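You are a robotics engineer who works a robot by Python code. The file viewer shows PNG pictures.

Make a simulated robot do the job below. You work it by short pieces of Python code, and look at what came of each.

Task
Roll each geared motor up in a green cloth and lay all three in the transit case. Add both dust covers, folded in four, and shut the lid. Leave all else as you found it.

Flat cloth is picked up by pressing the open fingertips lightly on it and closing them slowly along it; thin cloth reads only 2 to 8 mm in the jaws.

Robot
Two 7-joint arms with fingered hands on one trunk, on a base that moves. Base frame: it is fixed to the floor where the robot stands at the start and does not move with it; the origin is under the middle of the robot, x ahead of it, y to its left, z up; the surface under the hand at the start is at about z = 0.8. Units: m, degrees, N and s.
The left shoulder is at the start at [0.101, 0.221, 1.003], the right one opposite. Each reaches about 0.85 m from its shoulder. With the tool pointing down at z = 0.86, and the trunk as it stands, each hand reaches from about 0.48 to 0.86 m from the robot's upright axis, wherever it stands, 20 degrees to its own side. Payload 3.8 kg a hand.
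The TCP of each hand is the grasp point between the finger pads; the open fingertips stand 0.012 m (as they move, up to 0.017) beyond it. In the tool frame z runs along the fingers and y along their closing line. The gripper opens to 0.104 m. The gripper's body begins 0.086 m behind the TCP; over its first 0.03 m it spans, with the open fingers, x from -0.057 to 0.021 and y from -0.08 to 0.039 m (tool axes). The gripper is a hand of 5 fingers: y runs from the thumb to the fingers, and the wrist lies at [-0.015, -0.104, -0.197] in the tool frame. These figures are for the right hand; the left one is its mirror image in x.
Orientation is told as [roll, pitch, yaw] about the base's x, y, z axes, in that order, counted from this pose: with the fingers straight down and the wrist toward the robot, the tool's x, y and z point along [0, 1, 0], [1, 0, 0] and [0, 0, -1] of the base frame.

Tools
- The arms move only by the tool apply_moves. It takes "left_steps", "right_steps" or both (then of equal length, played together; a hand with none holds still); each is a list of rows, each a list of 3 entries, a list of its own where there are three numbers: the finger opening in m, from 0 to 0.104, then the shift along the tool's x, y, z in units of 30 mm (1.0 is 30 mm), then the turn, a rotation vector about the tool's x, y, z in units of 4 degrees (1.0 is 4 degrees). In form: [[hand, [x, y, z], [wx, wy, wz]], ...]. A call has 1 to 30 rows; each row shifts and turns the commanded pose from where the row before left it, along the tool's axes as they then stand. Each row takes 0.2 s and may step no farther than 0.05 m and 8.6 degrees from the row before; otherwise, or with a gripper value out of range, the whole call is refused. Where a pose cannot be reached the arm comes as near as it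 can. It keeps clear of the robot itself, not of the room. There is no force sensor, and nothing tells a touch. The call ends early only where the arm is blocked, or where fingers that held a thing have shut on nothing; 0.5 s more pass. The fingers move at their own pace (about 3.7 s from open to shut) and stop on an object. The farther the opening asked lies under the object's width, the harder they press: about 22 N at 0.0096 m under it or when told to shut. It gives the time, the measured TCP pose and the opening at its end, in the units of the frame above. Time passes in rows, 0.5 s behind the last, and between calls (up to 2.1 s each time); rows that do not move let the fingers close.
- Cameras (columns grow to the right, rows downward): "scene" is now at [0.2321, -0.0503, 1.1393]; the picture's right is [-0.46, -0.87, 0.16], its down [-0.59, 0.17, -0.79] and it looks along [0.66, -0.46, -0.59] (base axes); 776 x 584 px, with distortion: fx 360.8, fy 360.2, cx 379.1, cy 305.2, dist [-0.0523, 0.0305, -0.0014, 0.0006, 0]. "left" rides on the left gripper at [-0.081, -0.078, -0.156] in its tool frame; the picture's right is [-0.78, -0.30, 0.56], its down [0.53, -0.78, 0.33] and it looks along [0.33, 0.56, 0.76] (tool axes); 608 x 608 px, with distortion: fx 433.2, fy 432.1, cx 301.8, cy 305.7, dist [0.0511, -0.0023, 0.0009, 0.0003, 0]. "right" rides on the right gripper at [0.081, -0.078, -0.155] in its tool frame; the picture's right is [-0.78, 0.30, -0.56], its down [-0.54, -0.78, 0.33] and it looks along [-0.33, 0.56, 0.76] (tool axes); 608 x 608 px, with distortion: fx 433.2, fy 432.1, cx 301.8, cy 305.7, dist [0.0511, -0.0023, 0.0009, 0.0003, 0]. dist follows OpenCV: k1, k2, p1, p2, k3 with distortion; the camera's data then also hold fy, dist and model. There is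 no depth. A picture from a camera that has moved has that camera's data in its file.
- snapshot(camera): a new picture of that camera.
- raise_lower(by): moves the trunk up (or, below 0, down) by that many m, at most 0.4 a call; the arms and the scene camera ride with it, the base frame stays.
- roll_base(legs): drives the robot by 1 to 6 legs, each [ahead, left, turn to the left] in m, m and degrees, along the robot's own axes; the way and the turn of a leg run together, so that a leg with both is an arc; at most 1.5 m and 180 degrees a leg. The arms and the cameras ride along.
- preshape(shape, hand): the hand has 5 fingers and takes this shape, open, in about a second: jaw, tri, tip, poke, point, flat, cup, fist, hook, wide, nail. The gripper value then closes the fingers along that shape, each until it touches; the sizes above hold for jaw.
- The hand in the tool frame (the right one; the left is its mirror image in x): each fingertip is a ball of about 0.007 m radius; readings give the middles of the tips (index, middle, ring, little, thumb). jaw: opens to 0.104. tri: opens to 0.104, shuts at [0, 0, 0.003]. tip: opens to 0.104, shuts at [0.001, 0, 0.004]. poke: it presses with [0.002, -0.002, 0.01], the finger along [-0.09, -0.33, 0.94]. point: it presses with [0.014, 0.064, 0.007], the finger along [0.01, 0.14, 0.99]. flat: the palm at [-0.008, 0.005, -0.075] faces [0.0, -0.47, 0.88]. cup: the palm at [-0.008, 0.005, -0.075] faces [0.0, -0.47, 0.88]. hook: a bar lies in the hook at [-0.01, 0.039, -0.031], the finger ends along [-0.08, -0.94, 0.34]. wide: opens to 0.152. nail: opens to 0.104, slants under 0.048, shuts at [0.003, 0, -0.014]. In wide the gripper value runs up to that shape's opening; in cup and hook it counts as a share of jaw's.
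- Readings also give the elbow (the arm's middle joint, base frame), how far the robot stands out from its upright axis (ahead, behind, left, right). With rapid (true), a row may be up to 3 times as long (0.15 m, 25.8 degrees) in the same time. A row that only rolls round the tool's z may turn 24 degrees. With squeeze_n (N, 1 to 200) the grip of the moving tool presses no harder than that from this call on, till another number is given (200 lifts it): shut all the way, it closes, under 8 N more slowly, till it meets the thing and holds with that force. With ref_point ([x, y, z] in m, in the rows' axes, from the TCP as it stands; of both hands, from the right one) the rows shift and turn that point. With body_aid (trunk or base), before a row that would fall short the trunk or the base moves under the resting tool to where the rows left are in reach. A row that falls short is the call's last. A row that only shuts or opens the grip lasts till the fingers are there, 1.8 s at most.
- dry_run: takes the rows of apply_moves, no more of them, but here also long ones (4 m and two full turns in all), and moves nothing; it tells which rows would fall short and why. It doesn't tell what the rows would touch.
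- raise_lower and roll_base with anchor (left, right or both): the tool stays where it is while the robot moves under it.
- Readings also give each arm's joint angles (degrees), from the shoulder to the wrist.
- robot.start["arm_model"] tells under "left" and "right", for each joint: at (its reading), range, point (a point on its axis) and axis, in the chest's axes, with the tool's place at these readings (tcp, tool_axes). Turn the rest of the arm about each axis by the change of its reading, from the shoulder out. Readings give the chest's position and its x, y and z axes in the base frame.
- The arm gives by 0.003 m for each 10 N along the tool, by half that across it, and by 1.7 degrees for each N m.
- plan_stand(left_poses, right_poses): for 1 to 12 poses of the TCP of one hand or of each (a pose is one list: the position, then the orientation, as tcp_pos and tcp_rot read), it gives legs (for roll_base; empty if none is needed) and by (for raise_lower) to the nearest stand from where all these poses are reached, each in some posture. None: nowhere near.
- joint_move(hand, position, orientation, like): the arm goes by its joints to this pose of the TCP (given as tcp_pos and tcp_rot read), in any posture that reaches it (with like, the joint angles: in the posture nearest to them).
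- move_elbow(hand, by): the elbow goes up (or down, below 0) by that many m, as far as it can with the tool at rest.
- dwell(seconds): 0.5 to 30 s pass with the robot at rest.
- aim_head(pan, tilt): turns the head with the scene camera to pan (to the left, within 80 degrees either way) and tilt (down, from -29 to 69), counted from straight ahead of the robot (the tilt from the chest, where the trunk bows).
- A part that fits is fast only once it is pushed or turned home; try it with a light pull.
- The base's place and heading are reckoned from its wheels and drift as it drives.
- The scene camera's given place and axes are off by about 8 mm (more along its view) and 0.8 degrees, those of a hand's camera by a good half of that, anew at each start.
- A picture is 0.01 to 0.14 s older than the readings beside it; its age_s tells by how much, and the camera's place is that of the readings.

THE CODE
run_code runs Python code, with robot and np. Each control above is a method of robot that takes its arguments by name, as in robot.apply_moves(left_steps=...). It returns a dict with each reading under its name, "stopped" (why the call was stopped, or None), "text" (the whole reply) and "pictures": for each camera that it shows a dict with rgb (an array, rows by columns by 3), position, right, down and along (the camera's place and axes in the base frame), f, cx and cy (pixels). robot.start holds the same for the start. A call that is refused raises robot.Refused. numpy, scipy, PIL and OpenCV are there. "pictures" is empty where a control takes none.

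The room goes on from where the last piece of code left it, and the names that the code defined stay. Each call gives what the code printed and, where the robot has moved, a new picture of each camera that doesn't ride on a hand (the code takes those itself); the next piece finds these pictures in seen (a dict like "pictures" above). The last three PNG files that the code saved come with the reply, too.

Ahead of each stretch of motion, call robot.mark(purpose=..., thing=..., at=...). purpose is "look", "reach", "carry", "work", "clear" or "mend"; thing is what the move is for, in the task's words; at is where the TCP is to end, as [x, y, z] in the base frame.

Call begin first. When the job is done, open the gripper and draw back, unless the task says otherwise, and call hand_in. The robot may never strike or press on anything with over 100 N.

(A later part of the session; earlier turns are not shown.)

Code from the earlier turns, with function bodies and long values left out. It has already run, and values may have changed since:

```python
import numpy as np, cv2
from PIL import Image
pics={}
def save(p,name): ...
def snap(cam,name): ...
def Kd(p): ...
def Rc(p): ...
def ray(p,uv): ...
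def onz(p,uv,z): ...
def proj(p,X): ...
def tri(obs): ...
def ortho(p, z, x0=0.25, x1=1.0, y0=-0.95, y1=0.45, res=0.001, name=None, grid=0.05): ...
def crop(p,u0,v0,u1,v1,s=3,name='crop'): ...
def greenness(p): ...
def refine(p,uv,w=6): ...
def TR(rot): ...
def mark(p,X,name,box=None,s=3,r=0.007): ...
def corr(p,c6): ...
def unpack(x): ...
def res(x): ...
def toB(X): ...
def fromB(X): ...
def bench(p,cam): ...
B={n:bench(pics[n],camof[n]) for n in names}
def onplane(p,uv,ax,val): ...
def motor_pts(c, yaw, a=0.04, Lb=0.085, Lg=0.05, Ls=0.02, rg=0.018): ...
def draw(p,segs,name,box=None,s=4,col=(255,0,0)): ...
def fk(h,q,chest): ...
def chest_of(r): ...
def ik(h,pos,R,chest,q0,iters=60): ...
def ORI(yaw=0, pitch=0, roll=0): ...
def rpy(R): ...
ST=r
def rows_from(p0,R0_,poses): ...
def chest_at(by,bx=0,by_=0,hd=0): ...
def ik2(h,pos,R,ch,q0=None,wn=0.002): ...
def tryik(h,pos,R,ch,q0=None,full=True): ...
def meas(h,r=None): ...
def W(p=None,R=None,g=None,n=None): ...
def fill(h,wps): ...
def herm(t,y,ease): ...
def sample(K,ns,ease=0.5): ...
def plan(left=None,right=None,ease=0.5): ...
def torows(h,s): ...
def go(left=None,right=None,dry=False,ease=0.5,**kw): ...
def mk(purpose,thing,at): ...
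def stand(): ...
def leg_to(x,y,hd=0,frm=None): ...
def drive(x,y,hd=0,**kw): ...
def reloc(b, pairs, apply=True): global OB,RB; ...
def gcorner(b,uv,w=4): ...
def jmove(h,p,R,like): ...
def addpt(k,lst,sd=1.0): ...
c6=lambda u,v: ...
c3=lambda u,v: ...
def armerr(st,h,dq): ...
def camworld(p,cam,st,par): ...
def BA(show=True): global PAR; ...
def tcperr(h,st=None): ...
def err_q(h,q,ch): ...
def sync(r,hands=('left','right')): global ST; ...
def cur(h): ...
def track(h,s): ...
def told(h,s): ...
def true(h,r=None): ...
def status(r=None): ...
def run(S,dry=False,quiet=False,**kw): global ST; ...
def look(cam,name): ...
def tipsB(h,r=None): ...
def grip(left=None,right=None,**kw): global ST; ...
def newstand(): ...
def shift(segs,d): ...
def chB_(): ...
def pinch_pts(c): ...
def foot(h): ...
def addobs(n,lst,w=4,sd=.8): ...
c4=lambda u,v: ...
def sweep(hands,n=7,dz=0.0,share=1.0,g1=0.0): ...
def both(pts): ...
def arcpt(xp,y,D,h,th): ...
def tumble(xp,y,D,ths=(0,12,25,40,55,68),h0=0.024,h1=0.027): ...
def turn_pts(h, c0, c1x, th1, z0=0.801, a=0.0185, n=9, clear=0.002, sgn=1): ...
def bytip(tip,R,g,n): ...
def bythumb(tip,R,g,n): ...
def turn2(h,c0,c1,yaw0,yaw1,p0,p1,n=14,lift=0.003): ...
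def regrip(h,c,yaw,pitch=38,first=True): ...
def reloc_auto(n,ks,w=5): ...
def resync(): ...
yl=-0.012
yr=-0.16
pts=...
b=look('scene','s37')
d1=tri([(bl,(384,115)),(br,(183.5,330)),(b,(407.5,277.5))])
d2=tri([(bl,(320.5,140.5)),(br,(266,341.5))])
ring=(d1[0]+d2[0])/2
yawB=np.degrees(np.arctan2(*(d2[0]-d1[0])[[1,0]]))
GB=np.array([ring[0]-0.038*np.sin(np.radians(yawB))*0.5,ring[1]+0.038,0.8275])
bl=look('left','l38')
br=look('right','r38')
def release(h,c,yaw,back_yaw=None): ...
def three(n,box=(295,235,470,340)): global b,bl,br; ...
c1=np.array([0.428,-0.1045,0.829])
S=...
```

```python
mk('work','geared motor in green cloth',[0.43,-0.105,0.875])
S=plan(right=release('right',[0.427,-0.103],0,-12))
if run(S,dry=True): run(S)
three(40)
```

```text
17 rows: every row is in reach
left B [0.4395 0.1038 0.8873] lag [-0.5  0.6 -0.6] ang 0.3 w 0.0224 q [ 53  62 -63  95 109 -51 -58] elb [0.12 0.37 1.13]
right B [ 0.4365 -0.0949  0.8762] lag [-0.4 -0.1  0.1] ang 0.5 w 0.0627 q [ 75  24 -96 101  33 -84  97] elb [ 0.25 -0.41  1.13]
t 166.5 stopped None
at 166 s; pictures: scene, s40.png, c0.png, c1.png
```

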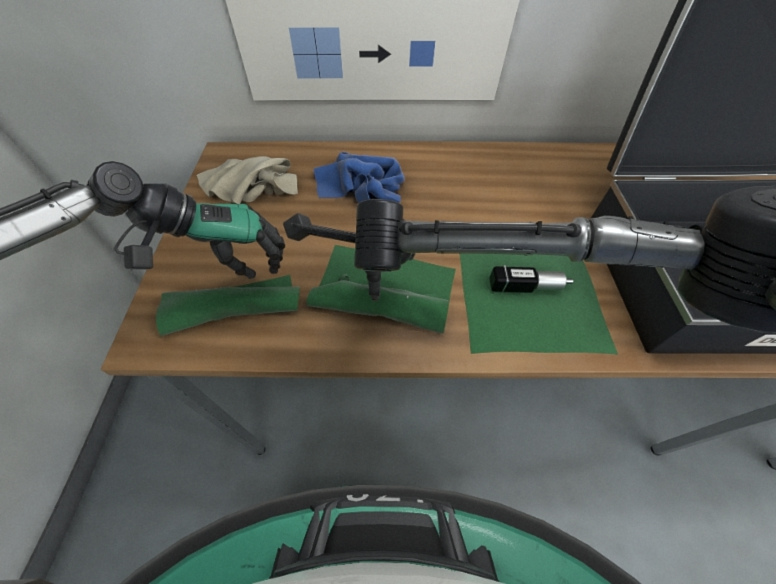

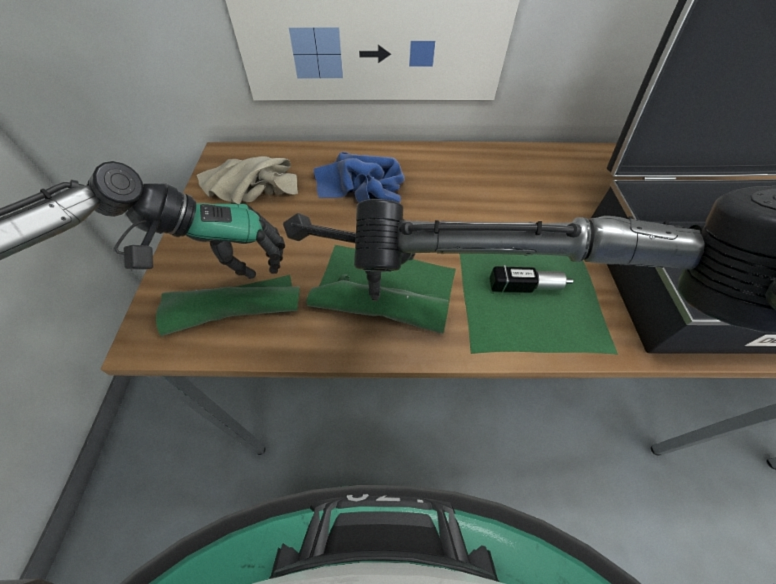

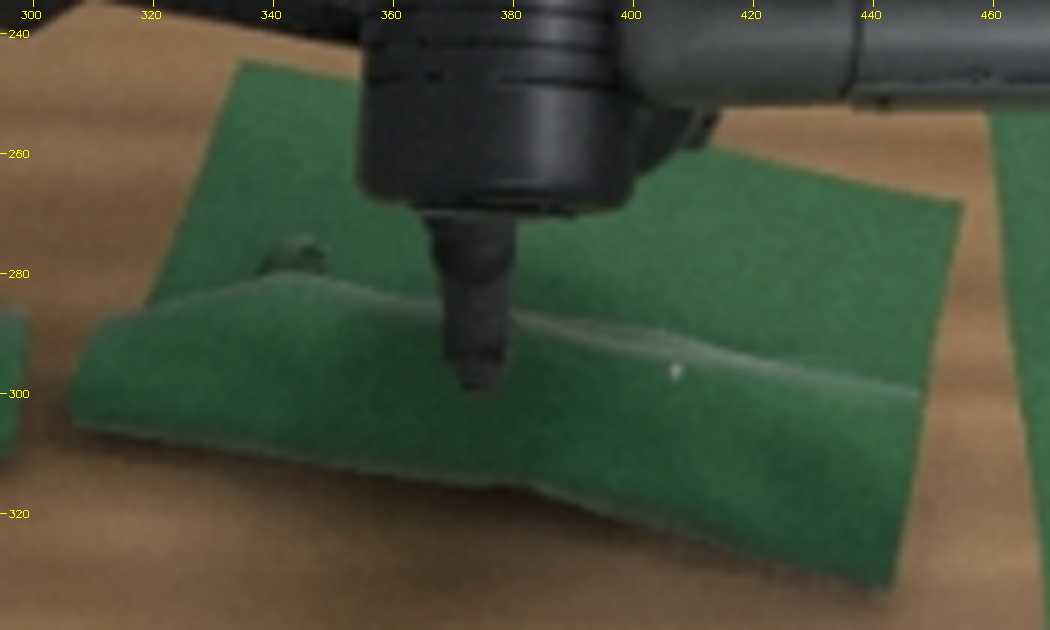

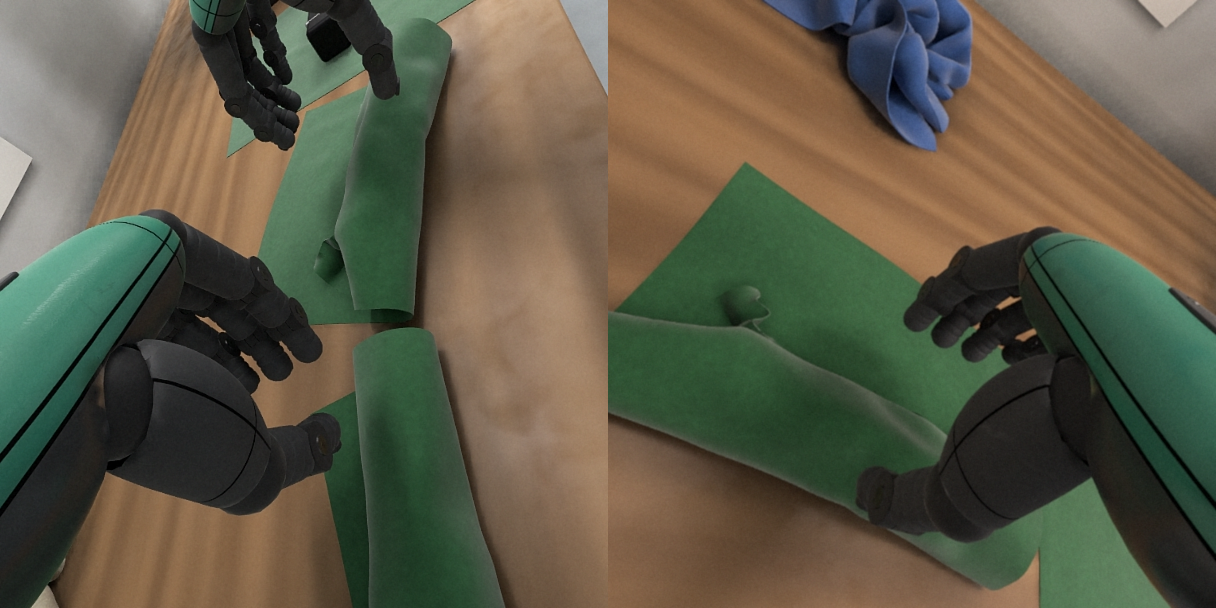

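```python
dot=onz(b,(407.3,296.2),0.849); fo=onz(b,[(343,280),(380,286.5),(407,292)],0.84); print(dot,fo, onz(b,[(345,311.5),(380,315.5),(407,322)],0.815))
yaw=-10; c=np.array([dot[0]+0.0015+0.036*np.sin(np.radians(10)),dot[1]+0.0355,0.8265]); print(c)
def cycle(h,c,yaw,yaw1,c1,n):
    mk('reach','geared motor in green cloth',c+[0,0,0.006])
    S=plan(**{h:regrip(h,c,yaw)})
    assert run(S,dry=True); run(S,quiet=True)
    grip(**{h:0.02}); t=tipsB(h); print(t.round(4))
    assert 0.026<ST[h+'_width']<0.048
    mk('work','geared motor in green cloth',np.array(c1)+[0.005,0,0.004])
    S=plan(**{h:turn2(h,c+[-0.002,0,0],c1,yaw,yaw1,38,-57)},ease=1)
    assert run(S,dry=True); run(S); print(tipsB(h).round(4)); three(n)
cycle('right',c,yaw,0,[0.42,-0.104,0.8305],41)
```

```text
[ 0.4119401  -0.14042243  0.849     ] [[ 0.45292683 -0.02819698  0.84      ]
 [ 0.43885137 -0.09408399  0.84      ]
 [ 0.42719823 -0.14103176  0.84      ]] [[ 0.40233191 -0.03274121  0.815     ]
 [ 0.39438787 -0.09432816  0.815     ]
 [ 0.38139446 -0.14095122  0.815     ]]
[ 0.41969143 -0.10492243  0.8265    ]
14 rows: every row is in reach
left B [0.4394 0.1036 0.8874] lag [-0.6  0.4 -0.5] ang 0.3 w 0.0224 q [ 53  62 -63  95 109 -51 -58] elb [0.12 0.37 1.13]
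right B [ 0.4119 -0.1038  0.8327] lag [ 0.2 -0.3  1.4] ang 0.2 w 0.0327 q [  67   16 -118  101  -14 -100  121] elb [ 0.24 -0.37  1.08]
t 170.8 stopped None
[[ 0.4365 -0.1022  0.8466]
 [ 0.4332 -0.1194  0.8452]
 [ 0.425  -0.135   0.8476]
 [ 0.4132 -0.1477  0.8545]
 [ 0.3942 -0.0992  0.8146]]
14 rows: every row is in reach
left B [0.4398 0.1042 0.8871] lag [-0.2  1.  -0.8] ang 0.3 w 0.0224 q [ 53  62 -63  95 109 -51 -58] elb [0.12 0.37 1.13]
right B [ 0.4268 -0.1025  0.8365] lag [1.4 1.  1.2] ang 0.6 w 0.029 q [ 73  -2 -87  31  87 -90  33] elb [ 0.26 -0.28  1.13]
t 174.7 stopped None
[[ 0.437  -0.0968  0.8121]
 [ 0.4355 -0.1147  0.8137]
 [ 0.4374 -0.1298  0.8197]
 [ 0.4474 -0.145   0.8275]
 [ 0.4098 -0.0984  0.8552]]
at 177 s; pictures: scene, s41.png, c0.png, c1.png
```

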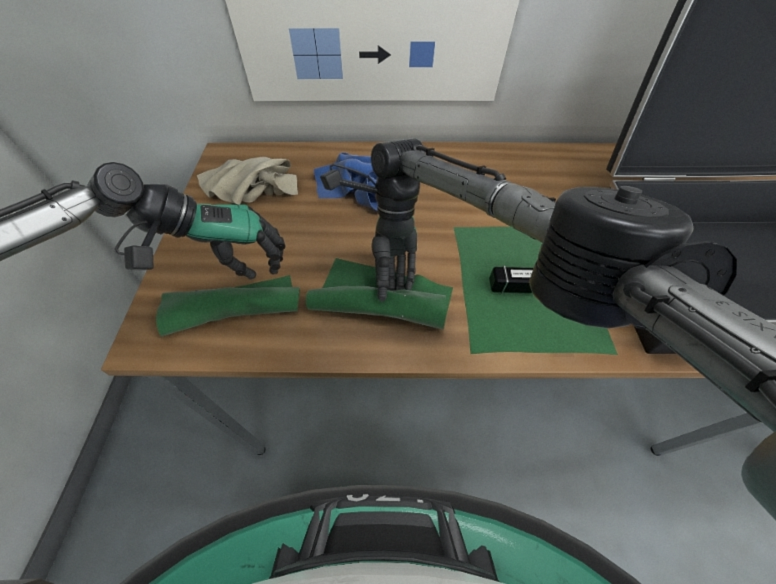

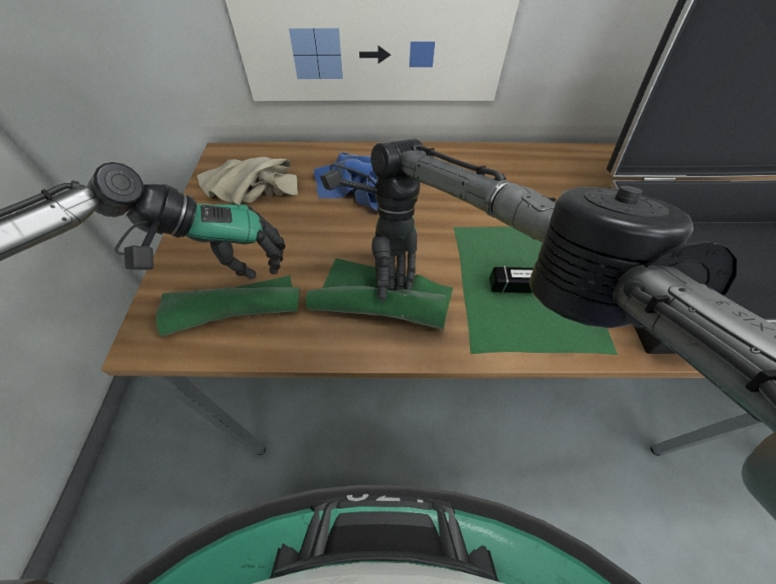

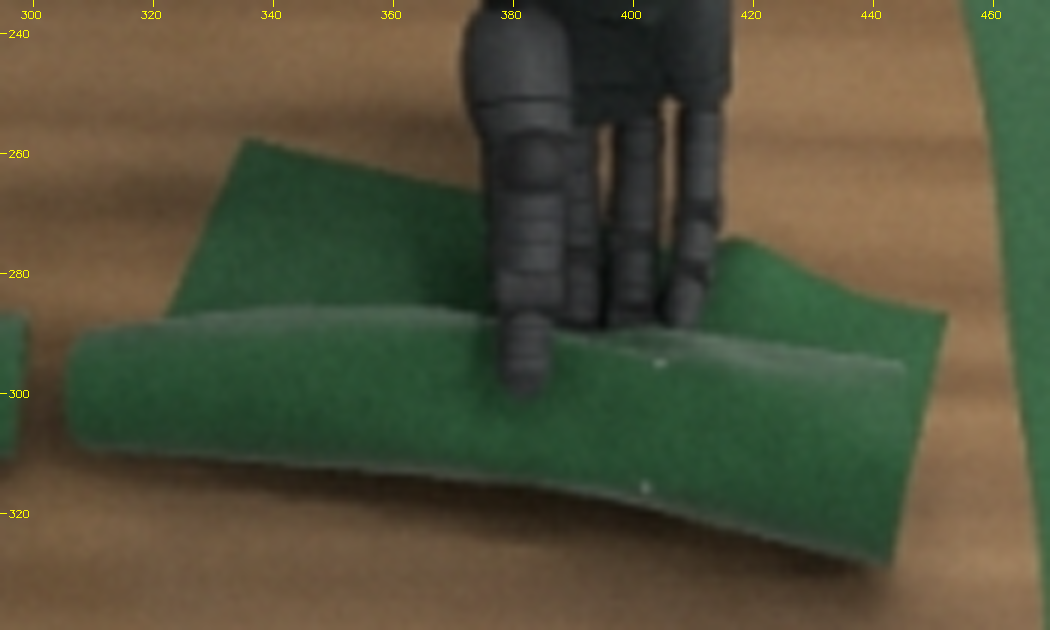

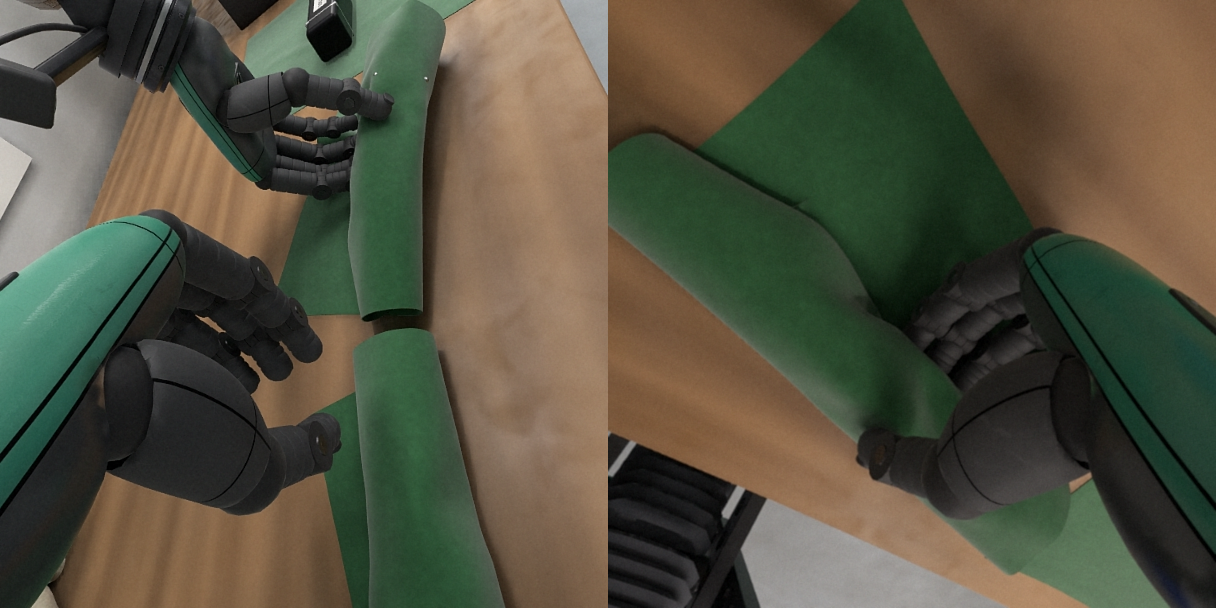

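```python
mk('work','geared motor in green cloth',[0.43,-0.105,0.875])
S=plan(right=release('right',[0.419,-0.103],0,-7))
if run(S,dry=True): run(S)
three(42)
```

```text
17 rows: every row is in reach
left B [0.4396 0.1037 0.8874] lag [-0.4  0.5 -0.5] ang 0.3 w 0.0224 q [ 53  62 -63  95 109 -51 -58] elb [0.12 0.37 1.13]
right B [ 0.4282 -0.0991  0.8757] lag [-0.1 -0.9 -0.2] ang 0.2 w 0.0627 q [  81   25 -103  105   36  -78   98] elb [ 0.26 -0.42  1.16]
t 181.2 stopped None
at 181 s; pictures: scene, s42.png, c0.png, c1.png
```

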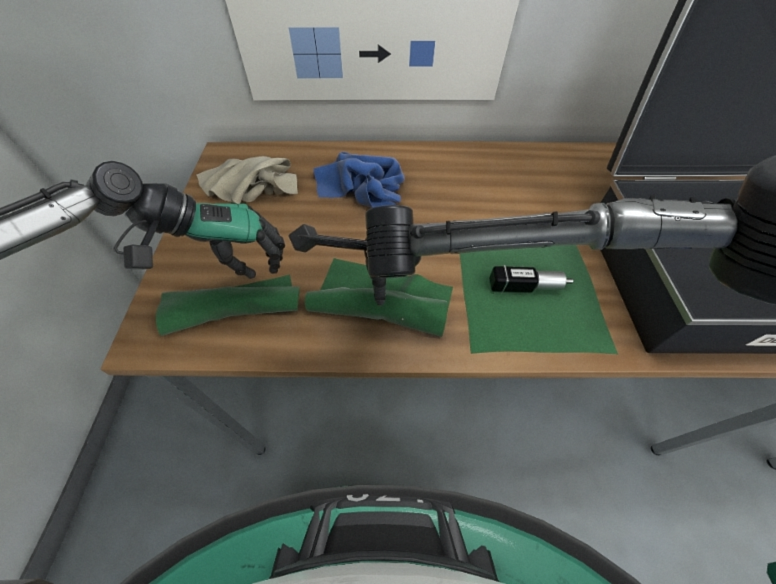

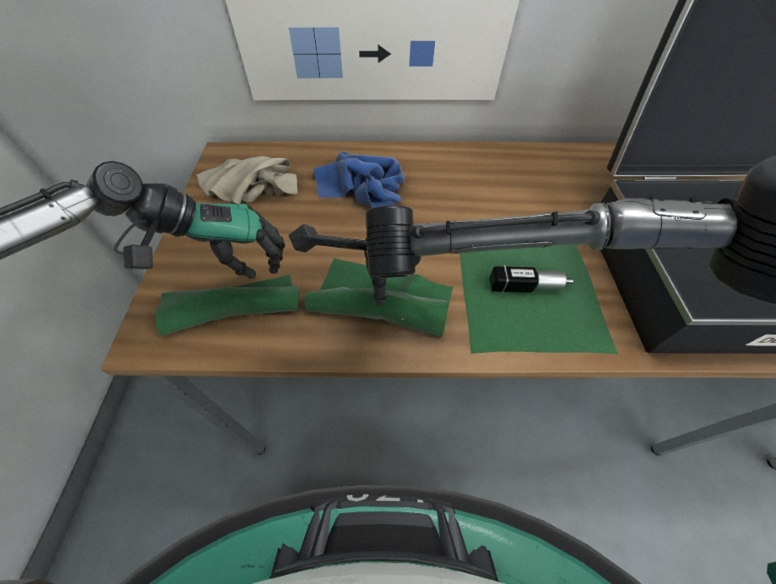

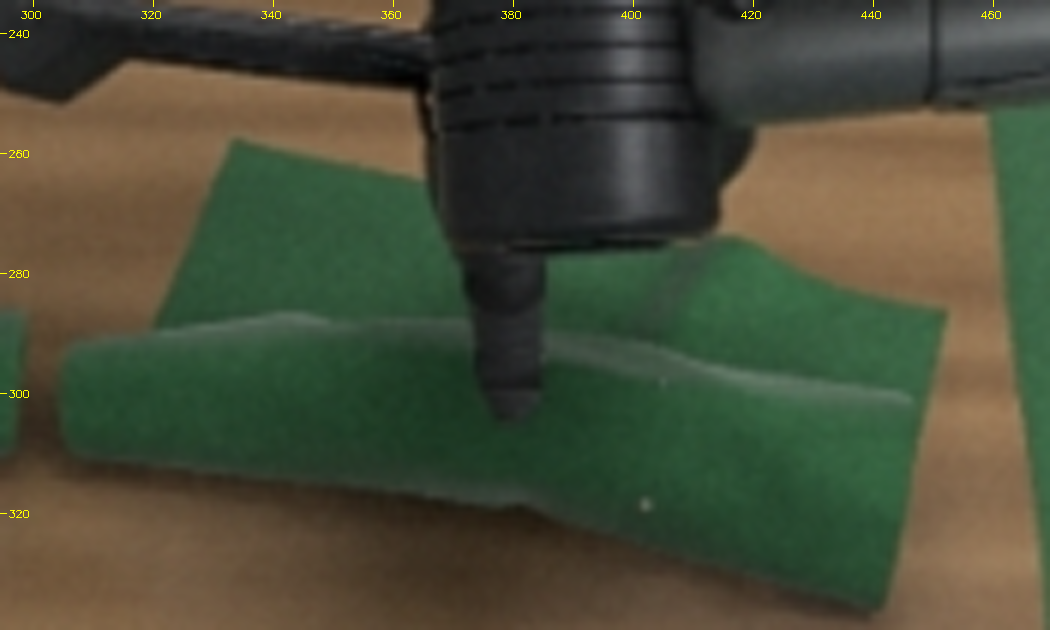

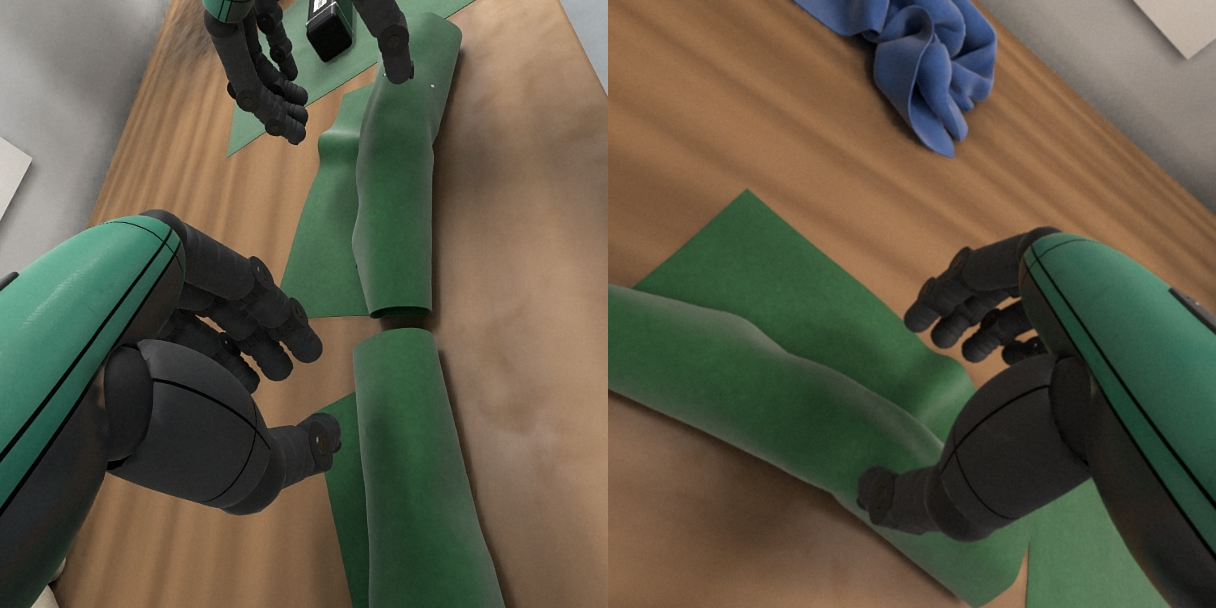

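```python
def from_ring(top,rear,side):
    d=top-rear; yaw=np.degrees(np.arctan2(d[1],d[0])); sl=np.arctan2(d[2],np.hypot(d[0],d[1])); u=np.array([np.cos(np.radians(yaw)),np.sin(np.radians(yaw)),0])
    c=(top+rear)/2+0.017*(np.sin(sl)*u-np.array([0,0,np.cos(sl)])); c=c+side*0.036*np.array([-u[1],u[0],0])
    print('len',np.linalg.norm(d).round(4),'slope',np.degrees(sl).round(),'yaw',yaw.round(1),'c',c.round(4)); return c,yaw
t1=tri([(b,(405,298)),(bl,(384.5,75))]); t2=tri([(b,(402,318.5)),(bl,(432.5,85.5))]); print(t1,t2)
c,yaw=from_ring(t1[0],t2[0],+1); c[2]=0.8265
cycle('right',c,yaw,0,[0.42,-0.11,0.831],43)
```

```text
(array([ 0.407 , -0.1363,  0.8491]), [array([-0.1,  0.4]), array([-1. , -0.1])]) (array([ 0.3815, -0.1318,  0.8251]), [array([-0.1,  0.2]), array([-0.6, -0. ])])
len 0.0353 slope 43.0 yaw -10.0 c [ 0.4119 -0.1006  0.8246]
14 rows: every row is in reach
left B [0.4396 0.1036 0.8873] lag [-0.4  0.4 -0.6] ang 0.3 w 0.0224 q [ 53  62 -63  95 109 -51 -58] elb [0.12 0.37 1.13]
right B [ 0.4042 -0.0996  0.8323] lag [ 0.3 -0.4  1.2] ang 0.1 w 0.0323 q [  70   13 -123  101   -9 -102  125] elb [ 0.25 -0.36  1.09]
t 185.7 stopped None
[[ 0.4285 -0.0988  0.8446]
 [ 0.425  -0.1146  0.8458]
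 [ 0.4175 -0.1295  0.8463]
 [ 0.4059 -0.1438  0.8537]
 [ 0.3867 -0.0946  0.8149]]
14 rows: every row is in reach
left B [0.4398 0.1035 0.8872] lag [-0.2  0.3 -0.7] ang 0.3 w 0.0224 q [ 53  62 -63  95 109 -51 -58] elb [0.12 0.37 1.13]
right B [ 0.4266 -0.1088  0.8372] lag [1.2 0.8 1.5] ang 0.4 w 0.0281 q [ 74  -1 -91  33  91 -90  33] elb [ 0.26 -0.28  1.13]
t 189.6 stopped None
[[ 0.4377 -0.1025  0.8121]
 [ 0.4358 -0.12    0.8138]
 [ 0.4382 -0.1358  0.82  ]
 [ 0.4452 -0.1513  0.8291]
 [ 0.4115 -0.1054  0.8552]]
at 190 s; pictures: scene, s43.png, c0.png, c1.png
```

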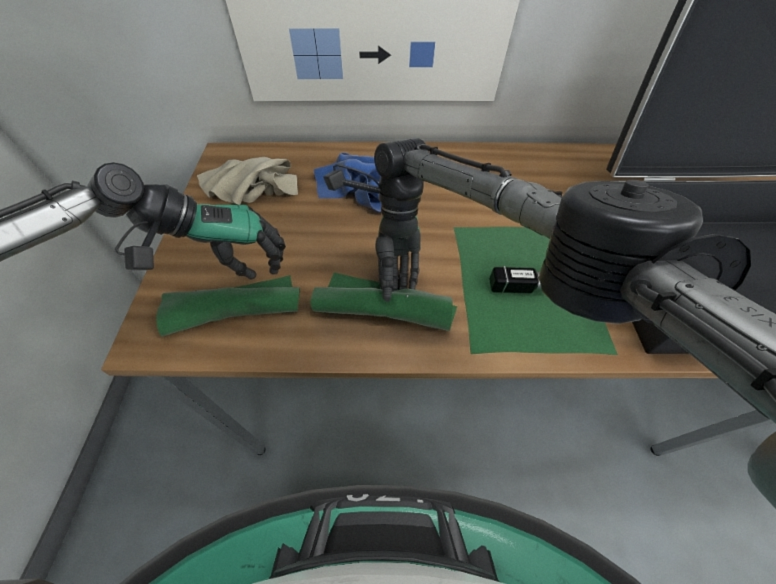

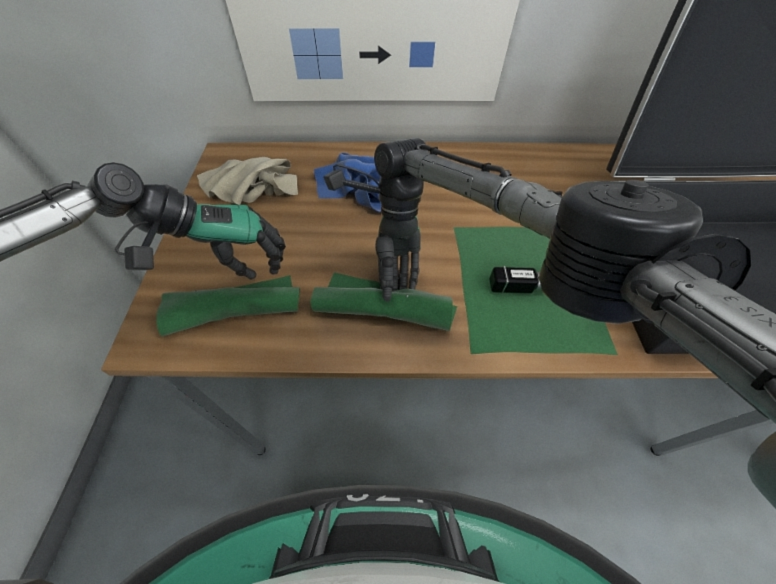

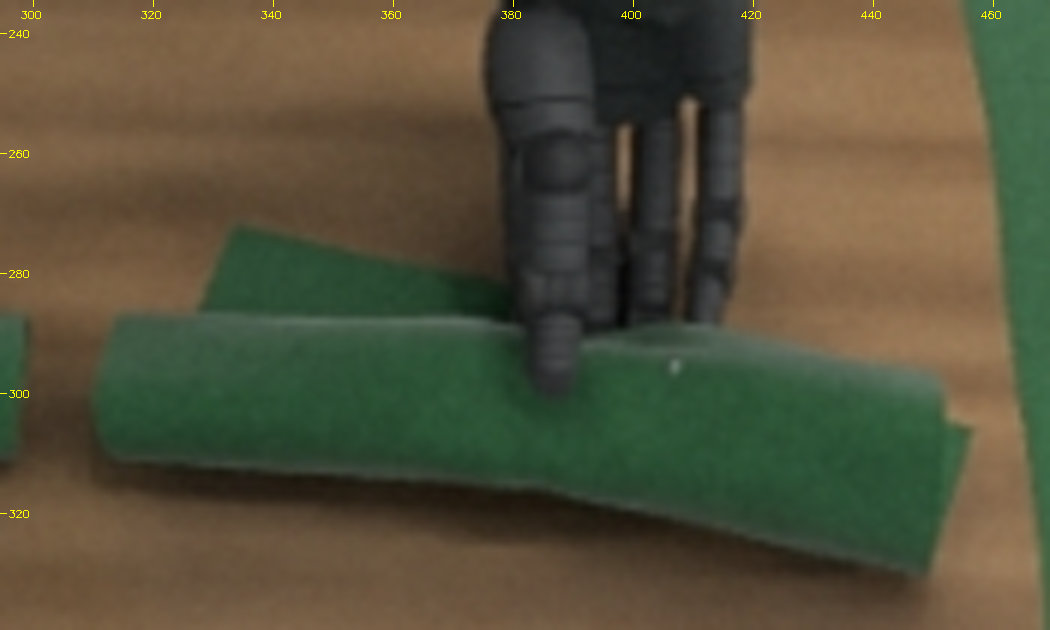

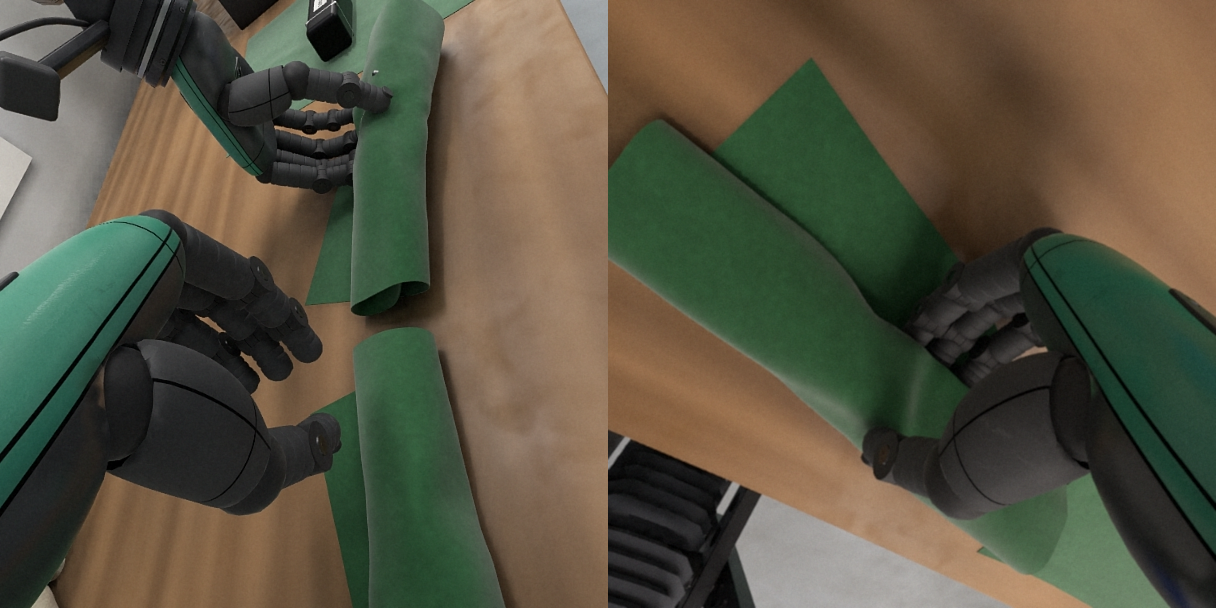

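```python
mk('work','geared motor in green cloth',[0.43,-0.11,0.875])
pl=cur('left')[0]
S=plan(right=release('right',[0.42,-0.109],0,-7),left=[W(n=2),W([0.44,0.11,0.888],ORI(-62,8),0.03,3),W([0.435,0.135,0.887],ORI(-40,8),0.045,4),W([0.43,0.165,0.885],ORI(-15,8),0.06,4),W([0.425,0.188,0.882],ORI(6,8),0.064,4)])
if run(S,dry=True): run(S)
three(44,(140,255,470,350)); crop(B['s43'],140,260,320,345,6,'c2')
```

```text
17 rows: every row is in reach
left B [0.4248 0.1887 0.8813] lag [-0.2  0.6 -0.6] ang 0.4 w 0.0624 q [ 41  76 -64 123  22 -54  73] elb [0.06 0.4  1.16]
right B [ 0.4288 -0.1046  0.8761] lag [-0.5 -0.4  0.1] ang 0.3 w 0.064 q [  84   26 -106  105   38  -76  100] elb [ 0.26 -0.42  1.17]
t 193.8 stopped None
at 194 s; pictures: scene, c0.png, c1.png, c2.png
```

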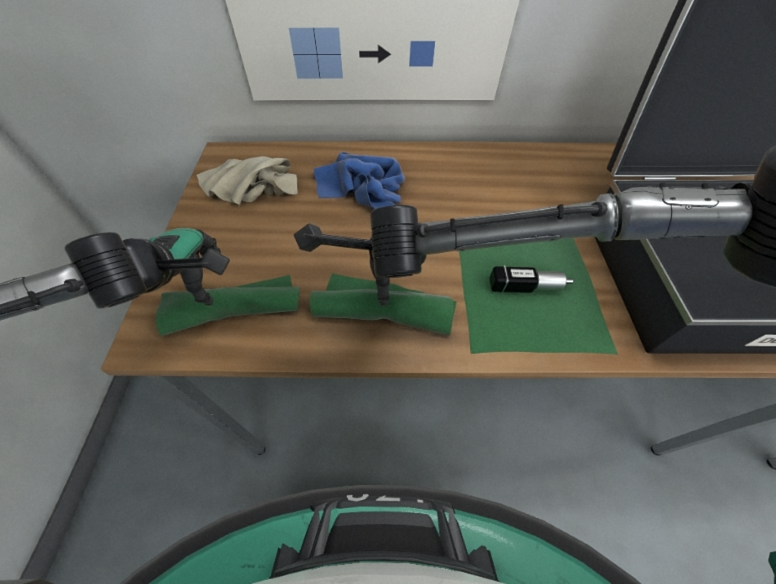

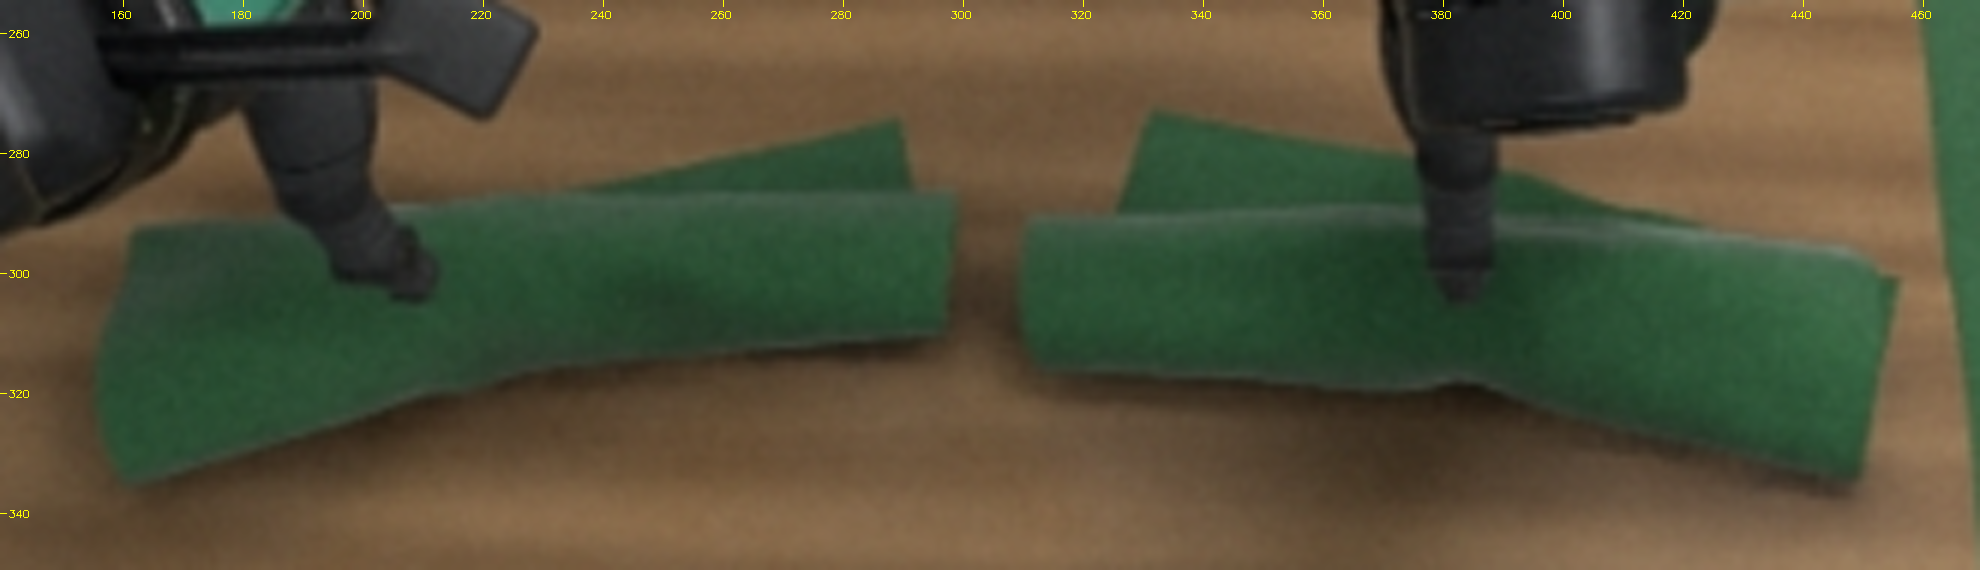

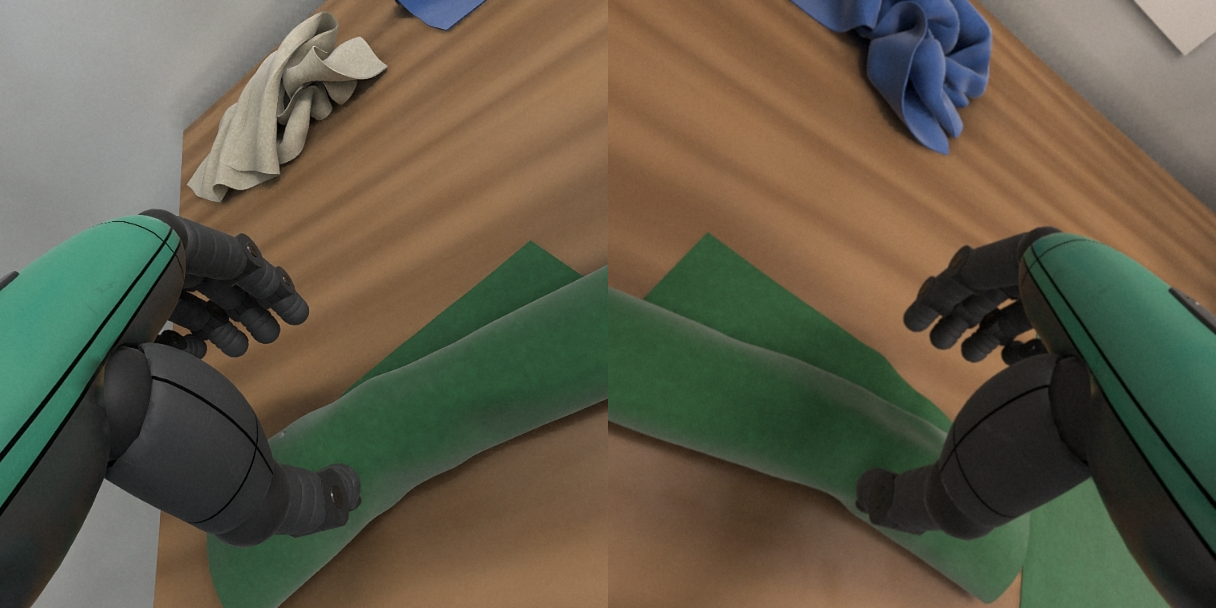

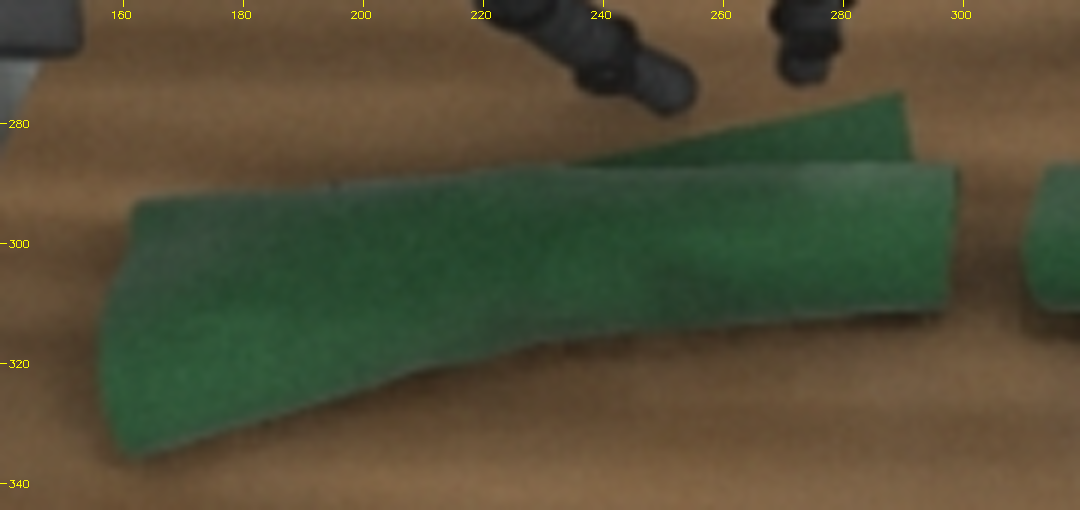

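```python
print(tri([(bl,(282,435)),(B['s31'],(355.8,286.7)),(B['s43'],(195,290.5))]))
def section(views,y,name,x0=0.36,x1=0.48):
    # back-project each view onto the plane y=const; the roll's section lies inside all outlines
    res_=0.0003; xs=np.arange(x0,x1,res_); zs=np.arange(0.875,0.795,-res_); X,Z=np.meshgrid(xs,zs); ims=[]
    for p in views:
        uv=proj(p,np.c_[X.ravel(),np.full(X.size,y),Z.ravel()]).astype(np.float32)
        im=cv2.remap(p['rgb'],uv[:,0].reshape(X.shape),uv[:,1].reshape(X.shape),cv2.INTER_CUBIC); im=np.clip(im*1.6,0,255).astype(np.uint8)
        for x in np.arange(x0,x1,0.02): c_=int((x-x0)/res_); cv2.line(im,(c_,0),(c_,im.shape[0]),(160,160,0),1); cv2.putText(im,f'{x:.2f}',(c_+2,12),0,0.4,(255,255,0),1)
        for z in (0.8,0.82,0.84,0.86): r_=int((0.875-z)/res_); cv2.line(im,(0,r_),(im.shape[1],r_),(160,160,0),1); cv2.putText(im,f'{z:.2f}',(2,r_-2),0,0.4,(255,255,0),1)
        ims.append(im)
    out=np.hstack(ims)
    if name: Image.fromarray(out).save(name+'.png')
    return out
a=section([B['s43'],bl,B['l43']],0.185,None); c_=section([b,br,B['s43']],-0.09,None)
Image.fromarray(np.vstack([a,c_])).save('c0.png')
```

```text
(array([0.4304, 0.2324, 0.8403]), [array([-0.3,  2.1]), array([-0.3, -0.1]), array([ 0.6, -0.4])])
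at 194 s; pictures: c0.png
```

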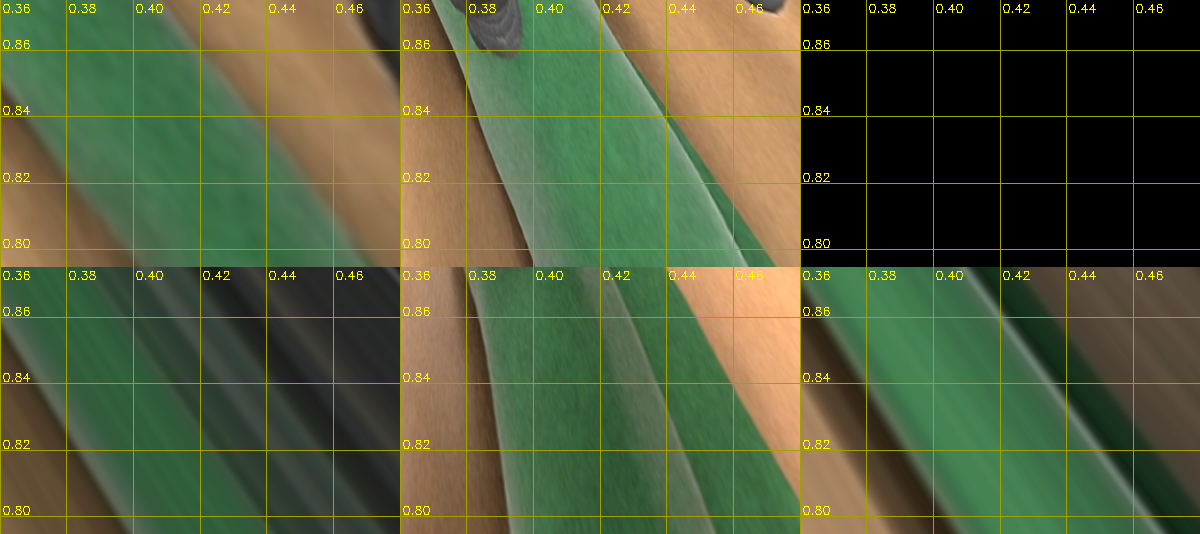

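```python
cA=np.array([0.419,0.193,0.8245]); cB=np.array([0.4135,-0.107,0.8265])
mk('reach','rolled motors',cA)
wr=regrip('right',cB,-7)
wl=[W(cA+[0.002,-0.002,0.04],ORI(7,4),0.066,4),W(cA+[0,0,0.018],n=4),W(cA+[0,0,0.003],n=3),W(cA,g=0.058,n=3)]
S=plan(left=wl,right=wr)
if run(S,dry=True): run(S,quiet=True)
grip(left=0.02,right=0.02); print(tipsB('left').round(4),tipsB('right').round(4))
if 0.026<ST['left_width']<0.05 and 0.026<ST['right_width']<0.05:
    mk('work','geared motor in green cloth',cB)
    wr=turn2('right',cB+[-0.002,0,0],[0.418,-0.107,0.826],-7,0,38,-5,n=7,lift=0.002)
    S=plan(right=wr,left=[W(n=1) for w in wr],ease=1)
    if run(S,dry=True): run(S)
three(45,(140,255,470,350))
```

```text
14 rows: every row is in reach
left B [0.4182 0.1941 0.8241] lag [-0.8  1.  -0.4] ang 0.3 w 0.0287 q [ 38  72 -66 116  20 -51  73] elb [0.07 0.39 1.14]
right B [ 0.4055 -0.1064  0.8326] lag [ 0.2 -0.4  1.7] ang 0.3 w 0.0323 q [  74   14 -127  104   -8 -100  128] elb [ 0.25 -0.37  1.11]
t 198.9 stopped None
[[0.4403 0.192  0.8213]
 [0.4384 0.2078 0.8217]
 [0.4337 0.2241 0.8255]
 [0.4287 0.2384 0.8378]
 [0.389  0.1889 0.8178]] [[ 0.4316 -0.1037  0.8459]
 [ 0.4289 -0.1203  0.8451]
 [ 0.421  -0.135   0.8479]
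 [ 0.409  -0.1502  0.855 ]
 [ 0.3883 -0.1022  0.8149]]
7 rows: every row is in reach
left B [0.4188 0.194  0.8245] lag [-0.3  1.   0.2] ang 0.3 w 0.0261 q [ 38  72 -66 115  20 -51  73] elb [0.07 0.39 1.14]
right B [ 0.4167 -0.1072  0.833 ] lag [-0.  -0.5  0.3] ang 0.1 w 0.032 q [  85   25 -113  102   41  -65   96] elb [ 0.26 -0.42  1.18]
t 201.4 stopped None
at 201 s; pictures: scene, s45.png, c0.png, c1.png
```

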